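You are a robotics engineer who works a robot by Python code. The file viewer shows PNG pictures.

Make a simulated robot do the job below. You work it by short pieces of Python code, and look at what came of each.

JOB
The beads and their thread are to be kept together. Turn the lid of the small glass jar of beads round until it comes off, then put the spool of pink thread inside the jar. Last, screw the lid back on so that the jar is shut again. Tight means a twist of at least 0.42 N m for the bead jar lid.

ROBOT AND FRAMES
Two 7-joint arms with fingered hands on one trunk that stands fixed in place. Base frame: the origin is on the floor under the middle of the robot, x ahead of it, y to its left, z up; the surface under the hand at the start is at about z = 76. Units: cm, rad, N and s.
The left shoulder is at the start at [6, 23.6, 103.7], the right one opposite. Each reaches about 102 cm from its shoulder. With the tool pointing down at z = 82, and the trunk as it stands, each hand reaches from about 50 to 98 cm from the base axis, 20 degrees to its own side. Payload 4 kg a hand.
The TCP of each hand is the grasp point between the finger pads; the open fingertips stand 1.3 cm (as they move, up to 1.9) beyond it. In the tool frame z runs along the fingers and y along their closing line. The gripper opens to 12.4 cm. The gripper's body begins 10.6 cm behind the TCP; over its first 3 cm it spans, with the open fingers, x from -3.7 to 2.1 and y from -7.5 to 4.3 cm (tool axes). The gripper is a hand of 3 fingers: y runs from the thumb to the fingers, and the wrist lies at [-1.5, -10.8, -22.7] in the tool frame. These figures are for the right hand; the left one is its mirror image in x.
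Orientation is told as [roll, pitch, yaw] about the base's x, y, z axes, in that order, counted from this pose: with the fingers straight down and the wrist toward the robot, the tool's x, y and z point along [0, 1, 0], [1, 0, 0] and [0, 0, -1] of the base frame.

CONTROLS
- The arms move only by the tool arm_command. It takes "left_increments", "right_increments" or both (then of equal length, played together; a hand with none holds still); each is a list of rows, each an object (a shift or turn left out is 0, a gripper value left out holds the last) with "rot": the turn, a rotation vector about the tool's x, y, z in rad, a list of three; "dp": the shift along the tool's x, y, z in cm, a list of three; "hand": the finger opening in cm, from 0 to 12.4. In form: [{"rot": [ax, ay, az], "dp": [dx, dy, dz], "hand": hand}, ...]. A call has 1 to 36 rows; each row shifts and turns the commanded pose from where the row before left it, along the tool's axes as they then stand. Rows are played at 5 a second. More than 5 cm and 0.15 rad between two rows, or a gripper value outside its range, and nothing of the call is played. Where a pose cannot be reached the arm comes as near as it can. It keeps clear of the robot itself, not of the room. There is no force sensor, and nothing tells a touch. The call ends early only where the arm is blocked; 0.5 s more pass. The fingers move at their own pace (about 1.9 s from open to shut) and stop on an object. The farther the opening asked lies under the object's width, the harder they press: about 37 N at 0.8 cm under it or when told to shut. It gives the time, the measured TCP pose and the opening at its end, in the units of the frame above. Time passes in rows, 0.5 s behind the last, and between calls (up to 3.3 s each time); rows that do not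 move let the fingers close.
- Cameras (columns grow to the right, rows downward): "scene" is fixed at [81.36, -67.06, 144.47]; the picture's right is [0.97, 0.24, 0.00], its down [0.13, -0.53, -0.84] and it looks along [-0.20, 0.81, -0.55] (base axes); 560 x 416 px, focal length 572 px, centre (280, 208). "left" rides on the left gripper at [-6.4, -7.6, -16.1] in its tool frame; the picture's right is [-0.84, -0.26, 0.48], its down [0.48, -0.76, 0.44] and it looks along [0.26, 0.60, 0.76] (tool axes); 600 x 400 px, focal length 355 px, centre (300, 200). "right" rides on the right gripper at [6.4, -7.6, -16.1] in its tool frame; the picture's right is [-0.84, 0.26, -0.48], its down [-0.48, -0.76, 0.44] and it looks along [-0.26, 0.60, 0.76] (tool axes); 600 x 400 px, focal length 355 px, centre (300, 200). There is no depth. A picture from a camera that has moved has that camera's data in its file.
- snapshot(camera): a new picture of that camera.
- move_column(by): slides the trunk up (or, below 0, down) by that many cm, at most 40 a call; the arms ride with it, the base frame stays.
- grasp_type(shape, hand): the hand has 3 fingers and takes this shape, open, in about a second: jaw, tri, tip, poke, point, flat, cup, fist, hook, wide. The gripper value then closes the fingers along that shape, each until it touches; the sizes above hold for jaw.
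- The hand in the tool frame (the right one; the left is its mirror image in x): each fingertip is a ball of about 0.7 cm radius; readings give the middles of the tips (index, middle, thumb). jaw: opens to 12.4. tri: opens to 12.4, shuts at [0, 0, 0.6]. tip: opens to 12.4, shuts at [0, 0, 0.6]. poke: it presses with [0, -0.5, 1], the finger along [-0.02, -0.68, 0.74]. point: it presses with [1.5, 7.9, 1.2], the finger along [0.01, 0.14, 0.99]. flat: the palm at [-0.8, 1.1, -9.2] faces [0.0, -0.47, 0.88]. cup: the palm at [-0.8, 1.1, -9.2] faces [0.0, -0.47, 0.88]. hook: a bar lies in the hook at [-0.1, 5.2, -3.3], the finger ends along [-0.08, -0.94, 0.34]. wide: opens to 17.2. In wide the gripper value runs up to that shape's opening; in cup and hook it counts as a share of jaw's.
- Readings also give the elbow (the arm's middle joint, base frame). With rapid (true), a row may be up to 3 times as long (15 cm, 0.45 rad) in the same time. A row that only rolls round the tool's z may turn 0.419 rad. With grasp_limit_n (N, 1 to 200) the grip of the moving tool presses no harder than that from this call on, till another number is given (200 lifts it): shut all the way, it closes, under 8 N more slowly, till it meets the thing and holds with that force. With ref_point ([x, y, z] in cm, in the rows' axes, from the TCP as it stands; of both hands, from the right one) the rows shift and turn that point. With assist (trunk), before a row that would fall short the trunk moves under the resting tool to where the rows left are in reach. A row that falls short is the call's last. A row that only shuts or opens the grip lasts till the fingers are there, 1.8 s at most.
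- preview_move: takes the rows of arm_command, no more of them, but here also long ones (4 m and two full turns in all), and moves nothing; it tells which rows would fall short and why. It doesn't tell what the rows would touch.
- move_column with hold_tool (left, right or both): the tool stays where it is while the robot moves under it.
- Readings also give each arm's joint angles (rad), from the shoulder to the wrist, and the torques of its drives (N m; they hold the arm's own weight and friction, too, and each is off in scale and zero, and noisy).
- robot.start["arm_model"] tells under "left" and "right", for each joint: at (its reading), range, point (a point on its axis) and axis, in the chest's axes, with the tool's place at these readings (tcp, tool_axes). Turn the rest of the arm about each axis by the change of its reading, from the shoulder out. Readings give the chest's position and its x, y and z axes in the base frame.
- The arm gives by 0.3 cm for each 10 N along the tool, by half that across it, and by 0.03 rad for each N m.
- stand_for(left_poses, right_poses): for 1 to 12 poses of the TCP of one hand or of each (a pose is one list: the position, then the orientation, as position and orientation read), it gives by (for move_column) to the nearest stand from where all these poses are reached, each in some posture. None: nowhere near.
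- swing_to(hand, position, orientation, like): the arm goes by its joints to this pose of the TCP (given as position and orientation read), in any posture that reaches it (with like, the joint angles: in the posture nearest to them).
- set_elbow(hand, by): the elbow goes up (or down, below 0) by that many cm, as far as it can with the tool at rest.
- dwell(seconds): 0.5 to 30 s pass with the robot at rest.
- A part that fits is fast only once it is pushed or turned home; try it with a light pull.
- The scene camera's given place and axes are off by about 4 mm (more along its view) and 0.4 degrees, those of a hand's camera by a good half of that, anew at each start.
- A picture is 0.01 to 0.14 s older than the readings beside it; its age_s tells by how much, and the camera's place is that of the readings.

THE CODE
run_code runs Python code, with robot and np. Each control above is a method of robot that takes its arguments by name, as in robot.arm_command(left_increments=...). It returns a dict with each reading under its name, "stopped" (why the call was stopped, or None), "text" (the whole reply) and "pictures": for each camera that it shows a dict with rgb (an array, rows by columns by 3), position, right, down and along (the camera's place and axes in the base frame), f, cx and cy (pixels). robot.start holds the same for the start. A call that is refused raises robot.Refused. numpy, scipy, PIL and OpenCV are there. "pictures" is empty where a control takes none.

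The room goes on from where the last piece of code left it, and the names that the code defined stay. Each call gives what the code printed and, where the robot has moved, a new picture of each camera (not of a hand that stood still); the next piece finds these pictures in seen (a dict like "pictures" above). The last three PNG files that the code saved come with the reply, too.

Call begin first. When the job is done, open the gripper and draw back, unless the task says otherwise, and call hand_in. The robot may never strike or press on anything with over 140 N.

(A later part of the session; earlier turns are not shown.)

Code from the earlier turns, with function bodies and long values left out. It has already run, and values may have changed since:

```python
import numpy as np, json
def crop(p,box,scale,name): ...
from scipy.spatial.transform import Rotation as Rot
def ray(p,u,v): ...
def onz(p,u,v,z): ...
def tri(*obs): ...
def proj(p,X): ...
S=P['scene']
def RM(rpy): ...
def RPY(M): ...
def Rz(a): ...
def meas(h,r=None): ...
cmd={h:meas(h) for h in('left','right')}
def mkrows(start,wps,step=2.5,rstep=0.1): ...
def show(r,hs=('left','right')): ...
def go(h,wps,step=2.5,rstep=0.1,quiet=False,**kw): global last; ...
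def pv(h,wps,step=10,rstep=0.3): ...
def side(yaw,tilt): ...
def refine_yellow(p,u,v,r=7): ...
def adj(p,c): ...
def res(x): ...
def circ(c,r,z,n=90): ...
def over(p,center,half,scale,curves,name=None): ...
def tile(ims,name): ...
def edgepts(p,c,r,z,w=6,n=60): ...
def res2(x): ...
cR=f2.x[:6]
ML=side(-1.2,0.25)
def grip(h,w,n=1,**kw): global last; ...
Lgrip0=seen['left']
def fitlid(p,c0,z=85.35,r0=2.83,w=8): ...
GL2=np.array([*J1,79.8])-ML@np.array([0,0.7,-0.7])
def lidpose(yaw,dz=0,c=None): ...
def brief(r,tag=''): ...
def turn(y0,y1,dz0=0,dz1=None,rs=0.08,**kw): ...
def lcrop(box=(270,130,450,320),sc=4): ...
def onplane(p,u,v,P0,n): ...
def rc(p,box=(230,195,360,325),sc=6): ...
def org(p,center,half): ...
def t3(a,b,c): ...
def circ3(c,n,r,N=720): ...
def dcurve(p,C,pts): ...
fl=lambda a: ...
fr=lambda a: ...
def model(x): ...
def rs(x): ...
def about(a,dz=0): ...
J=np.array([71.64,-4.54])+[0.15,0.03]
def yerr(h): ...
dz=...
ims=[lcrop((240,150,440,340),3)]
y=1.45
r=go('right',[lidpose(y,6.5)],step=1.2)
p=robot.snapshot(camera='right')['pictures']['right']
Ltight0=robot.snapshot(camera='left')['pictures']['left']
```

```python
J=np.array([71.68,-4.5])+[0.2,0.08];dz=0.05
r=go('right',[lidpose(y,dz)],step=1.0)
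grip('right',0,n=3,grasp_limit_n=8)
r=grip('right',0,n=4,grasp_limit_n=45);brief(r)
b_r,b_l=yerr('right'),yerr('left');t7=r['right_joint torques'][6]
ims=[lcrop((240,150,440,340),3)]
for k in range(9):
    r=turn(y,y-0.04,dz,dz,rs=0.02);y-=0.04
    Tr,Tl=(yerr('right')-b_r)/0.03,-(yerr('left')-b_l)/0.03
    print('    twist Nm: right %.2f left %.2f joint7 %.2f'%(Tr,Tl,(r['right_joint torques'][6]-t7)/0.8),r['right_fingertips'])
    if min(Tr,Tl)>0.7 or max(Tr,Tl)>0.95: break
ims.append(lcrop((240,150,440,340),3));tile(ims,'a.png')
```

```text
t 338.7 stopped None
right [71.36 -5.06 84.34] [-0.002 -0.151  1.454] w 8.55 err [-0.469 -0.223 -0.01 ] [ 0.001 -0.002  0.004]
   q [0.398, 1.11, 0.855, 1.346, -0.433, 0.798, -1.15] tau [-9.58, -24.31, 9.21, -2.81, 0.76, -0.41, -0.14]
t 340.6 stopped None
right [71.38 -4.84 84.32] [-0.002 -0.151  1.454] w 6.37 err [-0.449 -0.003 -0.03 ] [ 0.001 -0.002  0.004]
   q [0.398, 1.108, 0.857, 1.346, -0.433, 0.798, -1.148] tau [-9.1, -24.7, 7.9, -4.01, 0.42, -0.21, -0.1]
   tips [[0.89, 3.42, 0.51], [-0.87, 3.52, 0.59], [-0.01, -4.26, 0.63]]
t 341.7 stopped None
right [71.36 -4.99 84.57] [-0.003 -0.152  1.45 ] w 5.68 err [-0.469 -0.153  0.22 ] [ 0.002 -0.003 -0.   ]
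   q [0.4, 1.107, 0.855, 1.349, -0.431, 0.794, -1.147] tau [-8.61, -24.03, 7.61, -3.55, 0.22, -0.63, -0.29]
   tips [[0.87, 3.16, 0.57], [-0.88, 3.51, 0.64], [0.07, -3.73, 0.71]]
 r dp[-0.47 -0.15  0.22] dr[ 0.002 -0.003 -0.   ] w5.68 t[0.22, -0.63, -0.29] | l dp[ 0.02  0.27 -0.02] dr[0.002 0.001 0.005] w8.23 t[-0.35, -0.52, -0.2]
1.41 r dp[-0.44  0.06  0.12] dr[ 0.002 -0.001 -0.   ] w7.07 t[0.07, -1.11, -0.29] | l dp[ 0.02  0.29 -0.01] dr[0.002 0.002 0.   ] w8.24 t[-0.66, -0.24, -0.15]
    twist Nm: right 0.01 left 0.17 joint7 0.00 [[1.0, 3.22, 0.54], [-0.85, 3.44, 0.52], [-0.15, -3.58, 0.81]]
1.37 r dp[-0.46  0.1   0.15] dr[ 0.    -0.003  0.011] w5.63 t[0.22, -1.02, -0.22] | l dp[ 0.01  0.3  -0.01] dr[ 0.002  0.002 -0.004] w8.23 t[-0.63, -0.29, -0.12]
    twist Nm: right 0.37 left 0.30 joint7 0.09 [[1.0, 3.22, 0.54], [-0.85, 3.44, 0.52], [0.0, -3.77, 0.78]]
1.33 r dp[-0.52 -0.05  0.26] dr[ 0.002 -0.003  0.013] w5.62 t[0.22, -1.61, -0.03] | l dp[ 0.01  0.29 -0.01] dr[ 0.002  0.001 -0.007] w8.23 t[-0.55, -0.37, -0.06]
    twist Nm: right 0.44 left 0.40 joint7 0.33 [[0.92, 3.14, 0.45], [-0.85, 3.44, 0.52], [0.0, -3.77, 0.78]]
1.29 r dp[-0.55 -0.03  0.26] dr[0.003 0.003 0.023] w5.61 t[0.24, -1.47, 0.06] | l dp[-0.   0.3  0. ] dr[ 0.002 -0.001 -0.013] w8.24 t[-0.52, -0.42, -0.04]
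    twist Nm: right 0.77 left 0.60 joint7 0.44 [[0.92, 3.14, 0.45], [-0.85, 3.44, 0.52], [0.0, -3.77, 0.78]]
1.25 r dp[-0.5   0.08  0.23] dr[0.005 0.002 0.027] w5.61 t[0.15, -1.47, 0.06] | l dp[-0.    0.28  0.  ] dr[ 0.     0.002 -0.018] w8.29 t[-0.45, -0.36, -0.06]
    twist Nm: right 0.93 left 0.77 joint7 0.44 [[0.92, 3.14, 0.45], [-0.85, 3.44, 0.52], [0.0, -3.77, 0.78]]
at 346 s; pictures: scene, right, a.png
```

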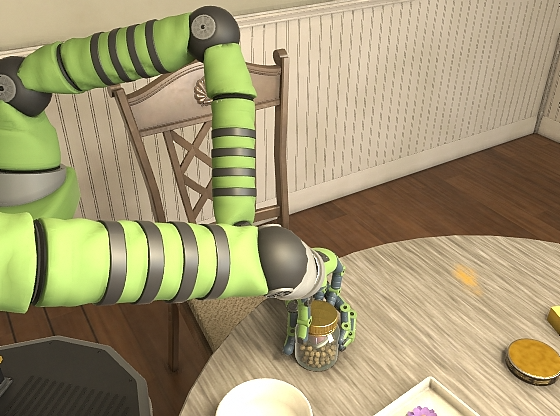

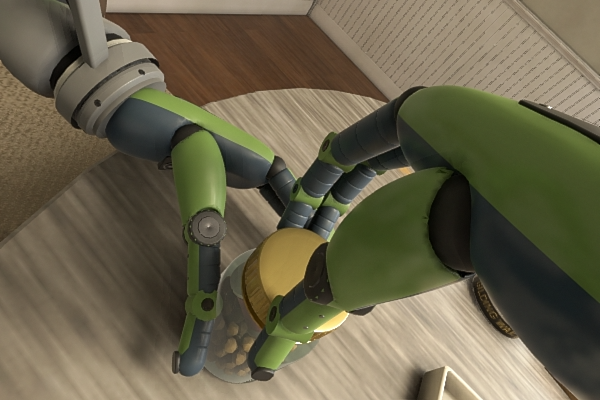

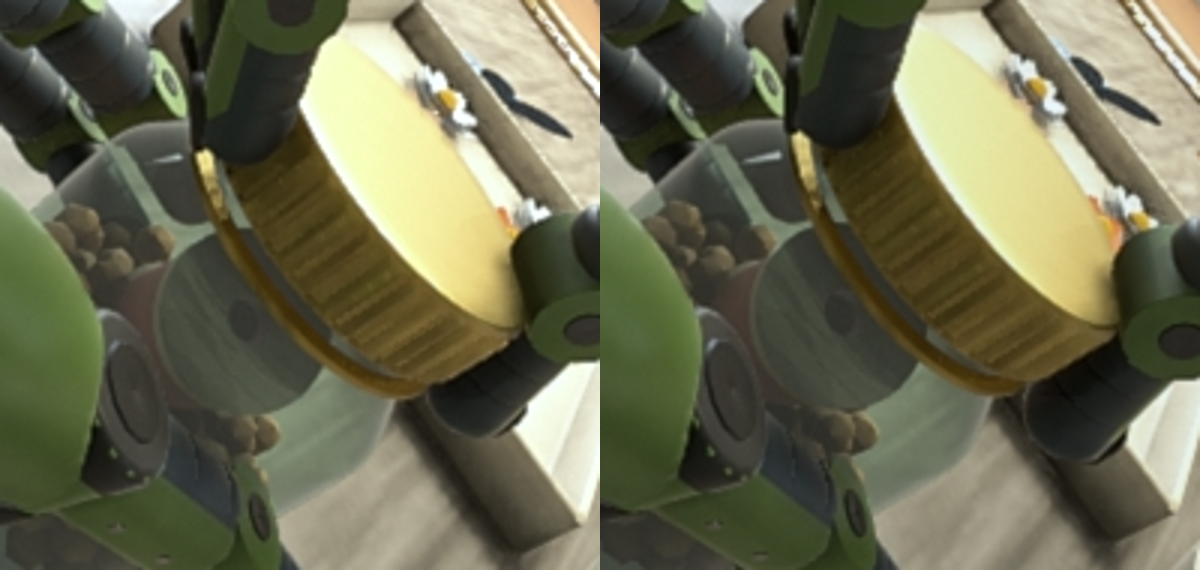

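```python
r=turn(y,y-0.04,dz,dz,rs=0.02);y-=0.04
print('twist Nm: right %.2f left %.2f'%((yerr('right')-0.004)/0.03,-(yerr('left')-0.001)/0.03),r['right_fingertips'])
i0=lcrop((240,150,440,340),3)
r=grip('right',0,n=2,grasp_limit_n=10)
r=grip('right',8.8,n=2);brief(r)
r=go('right',[lidpose(y,9)],step=1.2)
tile([i0,lcrop((240,150,440,340),3)],'a.png')
```

```text
1.21 r dp[-0.64  0.24  0.33] dr[0.004 0.005 0.007] w5.2 t[-0.74, -1.96, -0.62] | l dp[0.23 0.09 0.12] dr[0.004 0.007 0.002] w8.35 t[-0.9, -0.35, -0.21]
twist Nm: right 0.10 left -0.04 [[0.77, 2.85, 0.51], [-0.96, 3.51, 0.6], [-0.07, -3.48, 0.79]]
t 351.3 stopped None
right [71.14 -4.63 84.62] [ 0.006 -0.152  1.218] w 5.58 err [-0.592  0.183  0.27 ] [0.004 0.005 0.009]
   q [0.382, 1.005, 0.761, 1.494, -0.428, 0.546, -0.927] tau [-4.91, -22.61, 5.04, -7.11, -0.69, -1.22, -0.49]
   tips [[0.88, 2.89, 0.53], [-0.91, 3.55, 0.56], [-0.08, -4.02, 0.64]]
t 353.0 stopped None
right [71.22 -4.87 84.28] [ 0.004 -0.149  1.214] w 8.86 err [-0.512 -0.057 -0.07 ] [0.    0.004 0.005]
   q [0.382, 1.009, 0.757, 1.491, -0.429, 0.545, -0.927] tau [-9.65, -24.12, 8.93, -4.19, 0.67, -0.48, -0.1]
   tips [[0.83, 5.08, 0.47], [-0.96, 5.18, 0.49], [-0.01, -5.21, 0.39]]
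 r dp[-0.51 -0.06 -0.07] dr[0.    0.004 0.005] w8.86 t[0.67, -0.48, -0.1] | l dp[-0.05  0.16  0.13] dr[ 0.001 -0.001  0.   ] w8.32 t[-0.11, -0.71, -0.04]
t 355.1 stopped None
right [71.33 -4.93 93.22] [ 0.004 -0.149  1.214] w 8.85 err [-0.402 -0.117 -0.08 ] [0.    0.004 0.005]
   q [0.36, 0.897, 0.82, 1.454, -0.396, 0.67, -0.864] tau [-9.81, -23.05, 9.1, -4.98, 0.7, -0.44, -0.05]
at 355 s; pictures: scene, right, a.png
```

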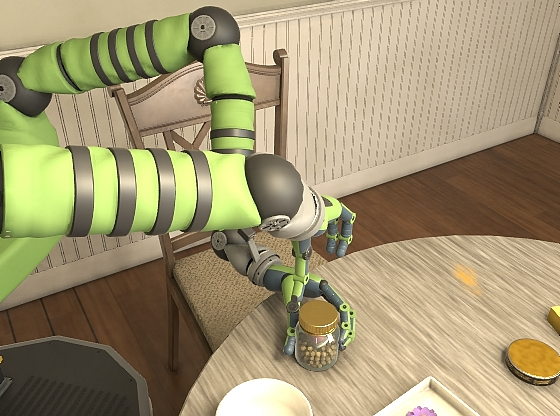

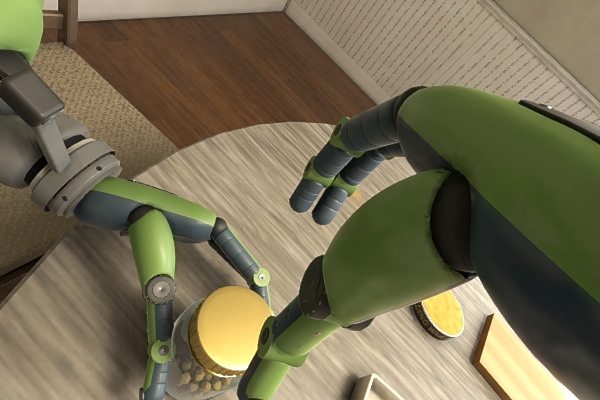

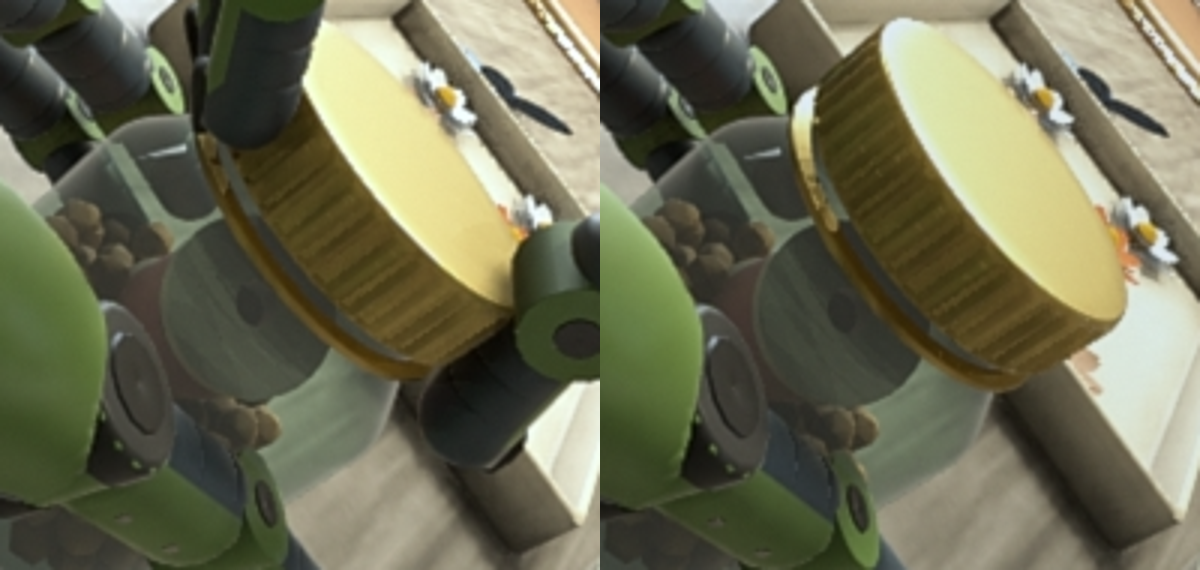

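```python
y=1.45
r=go('right',[lidpose(y,6.5)],step=1.2,quiet=True);robot.dwell(seconds=0.5)
p=robot.snapshot(camera='right')['pictures']['right'];J6=fitlid(p,[71.75,-4.45],z=85.35)
Jt=J6.copy()
r=go('right',[lidpose(y,1.2)],step=1.0,quiet=True)
e=meas('right')[0]-cmd['right'][0];J=Jt-e[:2];print(e,J)
dz=0.0
r=go('right',[lidpose(y,dz)],step=0.5);print('want',lidpose(y,dz,Jt)[0])
r=grip('right',0,n=3,grasp_limit_n=8)
```

```text
lid [71.902 -4.623  2.835] 41 0.011638905002703925
[-0.499  0.117 -0.16 ] [72.401 -4.74 ]
t 363.4 stopped None
right [71.96 -5.   84.42] [-0.001 -0.154  1.45 ] w 8.85 err [-0.39   0.157  0.12 ] [ 0.004 -0.001 -0.   ]
   q [0.393, 1.119, 0.855, 1.318, -0.424, 0.812, -1.161] tau [-9.63, -24.65, 9.21, -3.53, 0.8, -0.34, -0.12]
want [71.851 -5.04  84.3  ]
t 365.3 stopped None
right [71.96 -4.98 84.47] [-0.001 -0.152  1.45 ] w 6.37 err [-0.39   0.177  0.17 ] [ 0.002 -0.001 -0.   ]
   q [0.393, 1.119, 0.853, 1.318, -0.424, 0.812, -1.159] tau [-9.32, -24.36, 8.22, -3.56, 0.61, -0.07, -0.12]
   tips [[0.87, 3.67, 0.52], [-0.85, 3.7, 0.53], [-0.13, -4.06, 0.57]]
at 365 s; pictures: scene, right
```

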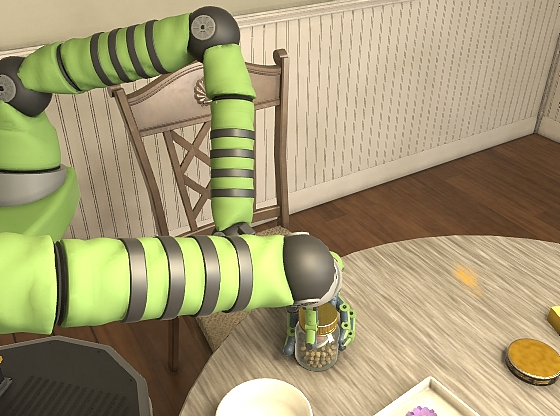

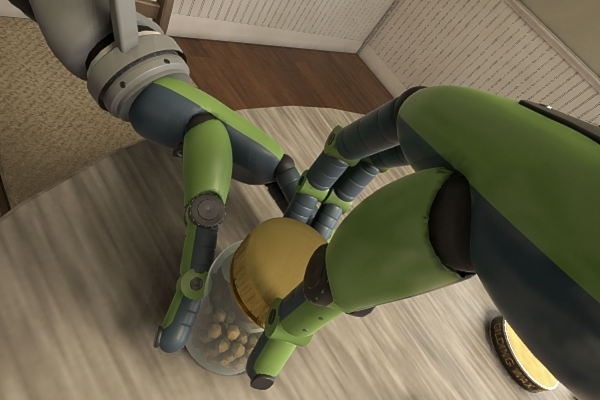

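```python
r=grip('right',0,n=4,grasp_limit_n=45);brief(r)
t7=r['right_joint torques'][6]
ims=[lcrop((240,150,440,340),3)];y0=y
for k in range(8):
    r=turn(y,y-0.035,dz,dz,rs=0.02);y-=0.035
    Tr,Tl=(yerr('right')-0.002)/0.03,-(yerr('left')-0.001)/0.03
    print('    twist Nm: right %.2f left %.2f joint7 %.2f'%(Tr,Tl,(r['right_joint torques'][6]-t7)/0.8),r['right_fingertips'])
    if min(Tr,Tl)>0.68 or max(Tr,Tl)>0.95: break
ims.append(lcrop((240,150,440,340),3))
r=turn(y,y+0.04,dz,dz,rs=0.04);y+=0.04
r=grip('right',0,n=2,grasp_limit_n=10);brief(r)
r=grip('right',8.8,n=2);brief(r)
r=go('right',[lidpose(y,9)],step=1.2)
ims.append(lcrop((240,150,440,340),3));tile(ims,'a.png')
```

```text
t 369.8 stopped None
right [72.11 -5.07 84.59] [-0.002 -0.156  1.449] w 5.76 err [-0.24   0.087  0.29 ] [ 0.006 -0.003 -0.001]
   q [0.394, 1.117, 0.855, 1.318, -0.422, 0.81, -1.159] tau [-9.16, -23.15, 7.98, -2.22, 0.51, -0.11, -0.17]
   tips [[0.91, 3.66, 0.52], [-1.0, 3.62, 0.63], [-0.13, -3.59, 0.83]]
 r dp[-0.24  0.09  0.29] dr[ 0.006 -0.003 -0.001] w5.76 t[0.51, -0.11, -0.17] | l dp[-0.03  0.19  0.13] dr[ 0.001 -0.001  0.002] w8.32 t[-0.27, -0.66, -0.08]
1.42 r dp[-0.28  0.11  0.31] dr[ 0.004 -0.003  0.004] w5.76 t[0.42, -0.33, -0.1] | l dp[-0.05  0.21  0.14] dr[ 0.001 -0.001  0.001] w8.32 t[-0.5, -0.52, -0.03]
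    twist Nm: right 0.06 left -0.01 joint7 0.09 [[1.0, 3.6, 0.53], [-1.0, 3.62, 0.63], [-0.17, -3.45, 0.83]]
1.38 r dp[-0.44  0.18  0.18] dr[ 0.006 -0.     0.013] w5.75 t[0.54, -0.42, -0.04] | l dp[-0.07  0.2   0.15] dr[ 0.001 -0.002 -0.004] w8.32 t[-0.31, -0.62, 0.05]
    twist Nm: right 0.37 left 0.16 joint7 0.16 [[1.0, 3.6, 0.53], [-1.0, 3.62, 0.63], [-0.17, -3.45, 0.83]]
1.35 r dp[-0.41  0.02  0.19] dr[ 0.004 -0.001  0.02 ] w5.75 t[0.32, -0.56, 0.17] | l dp[-0.09  0.2   0.15] dr[ 0.    -0.001 -0.009] w8.32 t[-0.22, -0.69, 0.02]
    twist Nm: right 0.60 left 0.33 joint7 0.42 [[0.87, 3.62, 0.41], [-1.0, 3.62, 0.63], [-0.22, -3.54, 0.8]]
1.31 r dp[-0.5   0.01  0.17] dr[ 0.002 -0.     0.023] w5.58 t[0.49, -0.45, 0.33] | l dp[-0.09  0.26  0.09] dr[ 0.001  0.    -0.015] w8.32 t[-0.05, -0.72, 0.02]
    twist Nm: right 0.70 left 0.53 joint7 0.62 [[1.01, 3.57, 0.45], [-1.0, 3.62, 0.63], [-0.22, -3.69, 0.75]]
1.28 r dp[-0.45 -0.03  0.16] dr[0.005 0.002 0.029] w5.66 t[0.66, -0.47, 0.36] | l dp[-0.1   0.25  0.09] dr[ 0.002  0.001 -0.019] w8.32 t[0.07, -0.68, 0.0]
    twist Nm: right 0.92 left 0.66 joint7 0.66 [[1.01, 3.57, 0.45], [-0.93, 3.49, 0.59], [0.03, -3.54, 0.73]]
1.24 r dp[-0.49 -0.01  0.17] dr[0.004 0.005 0.027] w5.71 t[0.89, -0.56, 0.43] | l dp[-0.12  0.26  0.09] dr[ 0.002  0.001 -0.021] w8.31 t[0.12, -0.72, 0.07]
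    twist Nm: right 0.83 left 0.73 joint7 0.75 [[1.01, 3.57, 0.45], [-0.93, 3.49, 0.59], [0.03, -3.54, 0.73]]
1.28 r dp[-0.49 -0.04  0.19] dr[0.004 0.001 0.017] w5.68 t[0.72, -0.03, 0.18] | l dp[-0.12  0.25  0.09] dr[ 0.001  0.002 -0.017] w8.31 t[0.4, -0.91, -0.07]
t 376.2 stopped None
right [71.79 -5.1  84.5 ] [ 0.004 -0.153  1.291] w 5.81 err [-0.491  0.042  0.2  ] [0.004 0.003 0.012]
   q [0.393, 1.047, 0.798, 1.424, -0.421, 0.641, -1.014] tau [-7.77, -22.76, 6.12, -4.0, 0.19, -0.33, 0.02]
   tips [[0.82, 3.59, 0.59], [-0.84, 3.59, 0.54], [-0.13, -3.92, 0.64]]
 r dp[-0.49  0.04  0.2 ] dr[0.004 0.003 0.012] w5.81 t[0.19, -0.33, 0.02] | l dp[-0.11  0.24  0.08] dr[ 0.002 -0.    -0.01 ] w8.31 t[0.27, -0.94, -0.08]
t 378.1 stopped None
right [71.89 -5.07 84.38] [ 0.004 -0.154  1.279] w 8.81 err [-0.391  0.072  0.08 ] [ 0.005  0.003 -0.   ]
   q [0.393, 1.045, 0.791, 1.431, -0.422, 0.627, -1.005] tau [-10.21, -24.74, 9.25, -3.33, 0.73, -0.49, -0.08]
   tips [[0.79, 5.14, 0.56], [-0.95, 5.1, 0.49], [-0.04, -5.2, 0.36]]
 r dp[-0.39  0.07  0.08] dr[ 0.005  0.003 -0.   ] w8.81 t[0.73, -0.49, -0.08] | l dp[-0.04  0.25  0.07] dr[ 0.004 -0.002  0.001] w8.32 t[-0.12, -0.77, -0.02]
t 380.2 stopped None
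right [71.87 -5.17 93.39] [ 0.004 -0.154  1.279] w 8.81 err [-0.411 -0.028  0.09 ] [ 0.005  0.003 -0.   ]
   q [0.365, 0.937, 0.848, 1.389, -0.391, 0.75, -0.939] tau [-9.95, -23.62, 8.98, -5.08, 0.81, -0.37, -0.13]
at 380 s; pictures: scene, right, a.png
```

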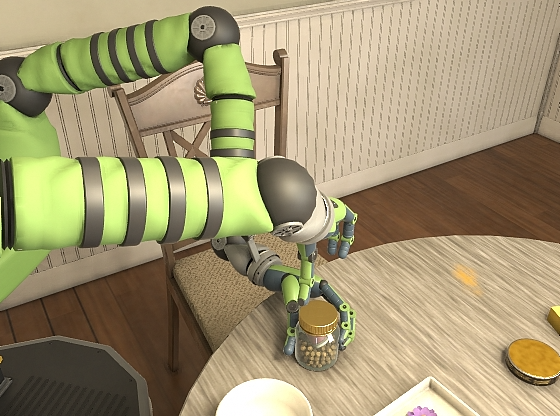

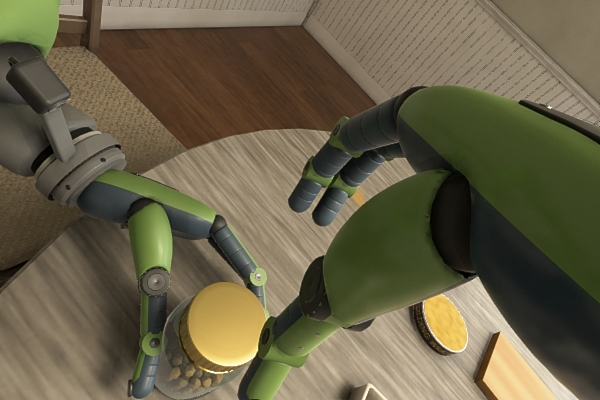

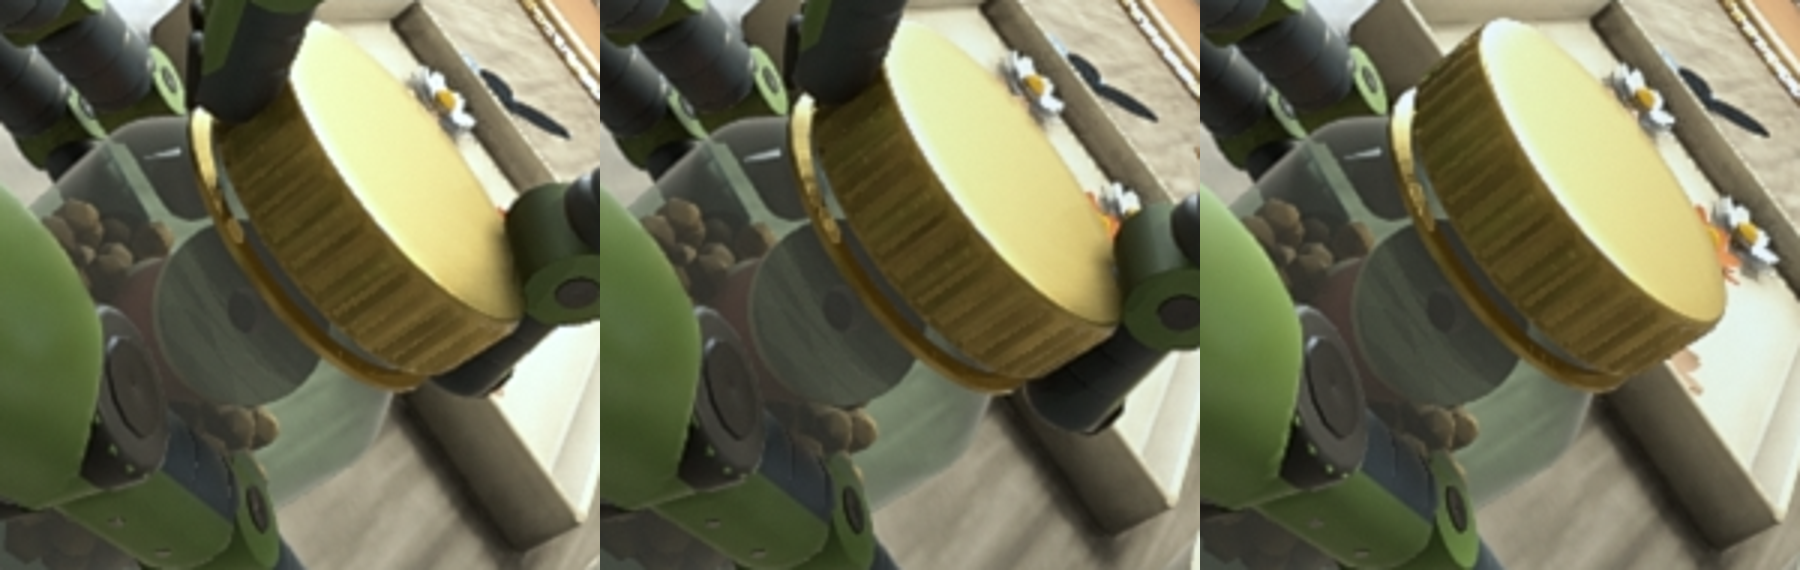

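```python
grip('left',0,n=2,grasp_limit_n=7)
grip('left',11.5,n=2)
r=go('right',[([68,-16,101],RM([0,0,0]),12.4)],step=2,rstep=0.1)
r=go('left',[(GL2-10*ML[:,2],ML),(GL2-14*ML[:,2]+[0,0,14],ML,12.4)],step=1.5);print(r['left_elbow'])
robot.dwell(seconds=2)
Rf=robot.snapshot(camera='right')['pictures']['right'];fitlid(Rf,Jt,z=85.35)
over(adj(Rf,cR),[*Jt,81],70,6,[],'a.png')
r=go('right',[([63,-36,106],RM([0,0,0]))],step=3)
Sf=robot.snapshot(camera='scene')['pictures']['scene'];Rf2=robot.snapshot(camera='right')['pictures']['right']
tile([rc(S,(200,270,560,416),2),rc(Sf,(200,270,560,416),2)],'b.png')
crop(Sf,(275,285,360,380),9,'c.png')
```

```text
t 385.3 stopped None
left [71.07 -5.42 79.46] [-1.32  -0.003  0.372] w 7.66 err [-0.011  0.197 -0.09 ] [ 0.002 -0.003  0.001]
   q [0.115, 1.15, 0.246, 1.869, -0.4, -0.991, 0.929] tau [-9.98, -22.33, 6.68, -2.2, -0.34, -0.78, -0.06]
   tips [[-0.85, 4.16, 0.49], [0.97, 4.33, 0.52], [0.06, -4.71, 0.5]]
t 387.1 stopped None
left [70.98 -5.61 79.51] [-1.318 -0.001  0.372] w 11.26 err [-0.101  0.007 -0.04 ] [0.003 0.    0.001]
   q [0.113, 1.15, 0.248, 1.869, -0.398, -0.99, 0.927] tau [-9.25, -22.9, 6.84, -2.56, -0.43, -0.98, -0.01]
   tips [[-0.9, 6.49, 0.42], [0.93, 6.46, 0.54], [0.05, -6.5, 0.36]]
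t 390.3 stopped None
right [ 67.54 -15.96 101.03] [ 0.006 -0.004  0.003] w 11.83 err [-0.46  0.04  0.03] [ 0.006 -0.004  0.003]
   q [-0.456, 0.417, -0.271, 1.775, -0.733, 0.473, 0.702] tau [-6.97, -16.03, 1.81, -7.77, 0.06, -0.57, -0.08]
t 394.3 stopped None
left [65.99  7.32 97.08] [-1.318  0.     0.37 ] w 11.7 err [-0.175  0.244  0.016] [ 0.003  0.001 -0.001]
   q [0.293, 0.593, 0.304, 2.206, -0.538, -0.806, 1.133] tau [-6.98, -18.66, 6.1, -3.99, -0.3, -1.02, -0.01]
[30.75, 39.84, 130.49]
lid [71.37  -4.55   2.817] 59 0.01225721041186123
t 398.9 stopped None
right [ 62.63 -36.09 105.95] [ 0.003 -0.005  0.003] w 11.83 err [-0.37 -0.09 -0.05] [ 0.003 -0.005  0.003]
   q [-0.042, 0.154, -0.162, 1.808, -0.368, 0.511, 0.028] tau [-5.27, -13.19, 3.25, -8.64, 0.32, -0.67, -0.09]
at 399 s; pictures: scene, right, left, a.png, b.png, c.png
```

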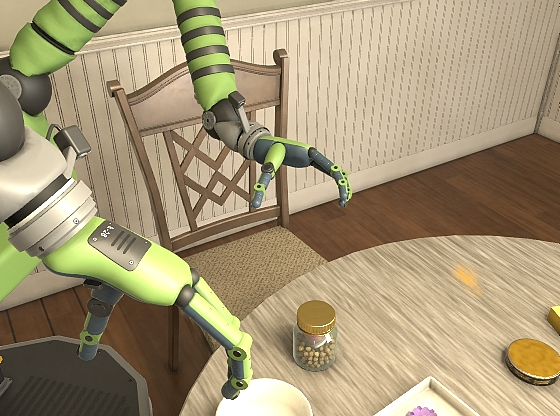

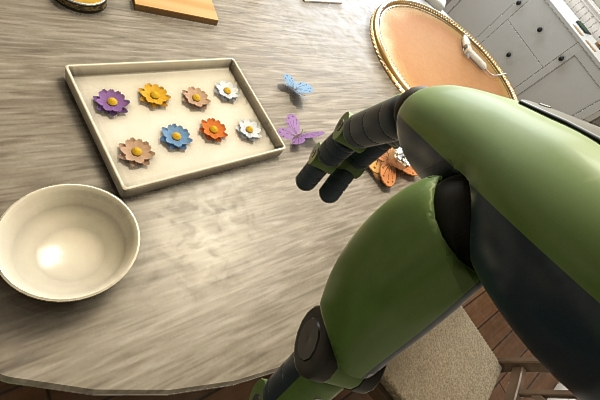

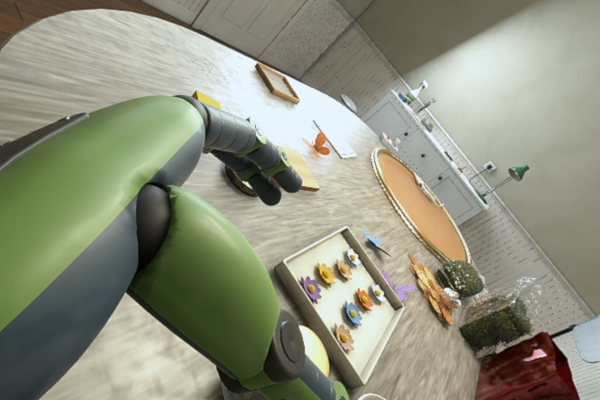

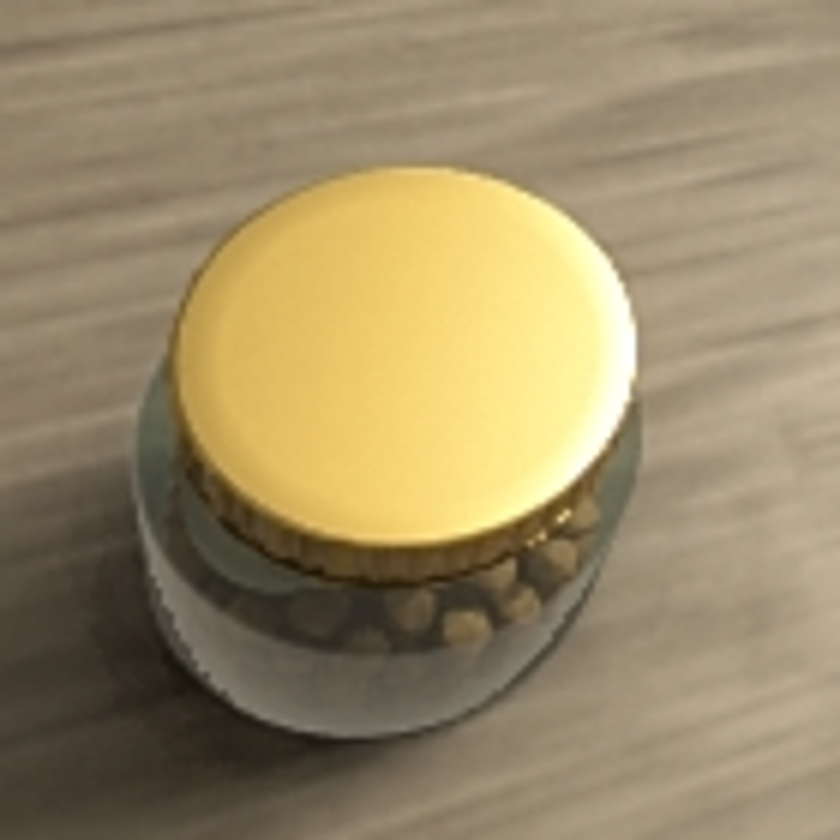

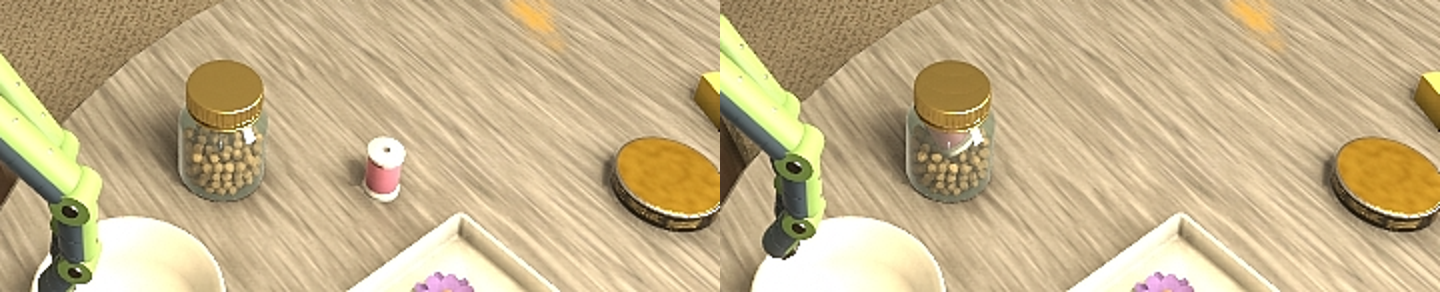

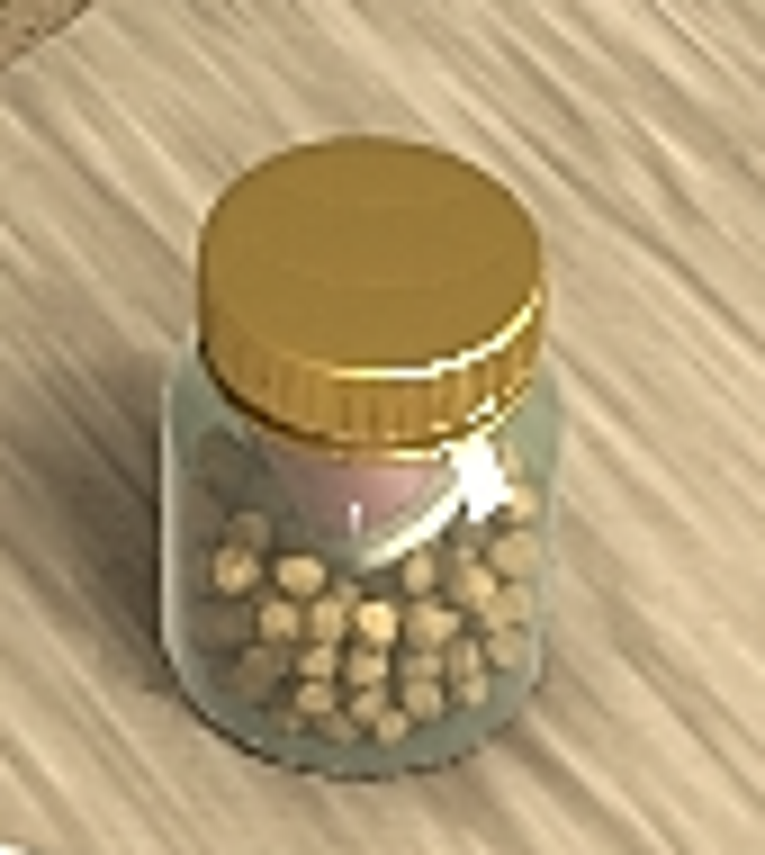

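Request:
hand_in()

```text
Handed in.
```

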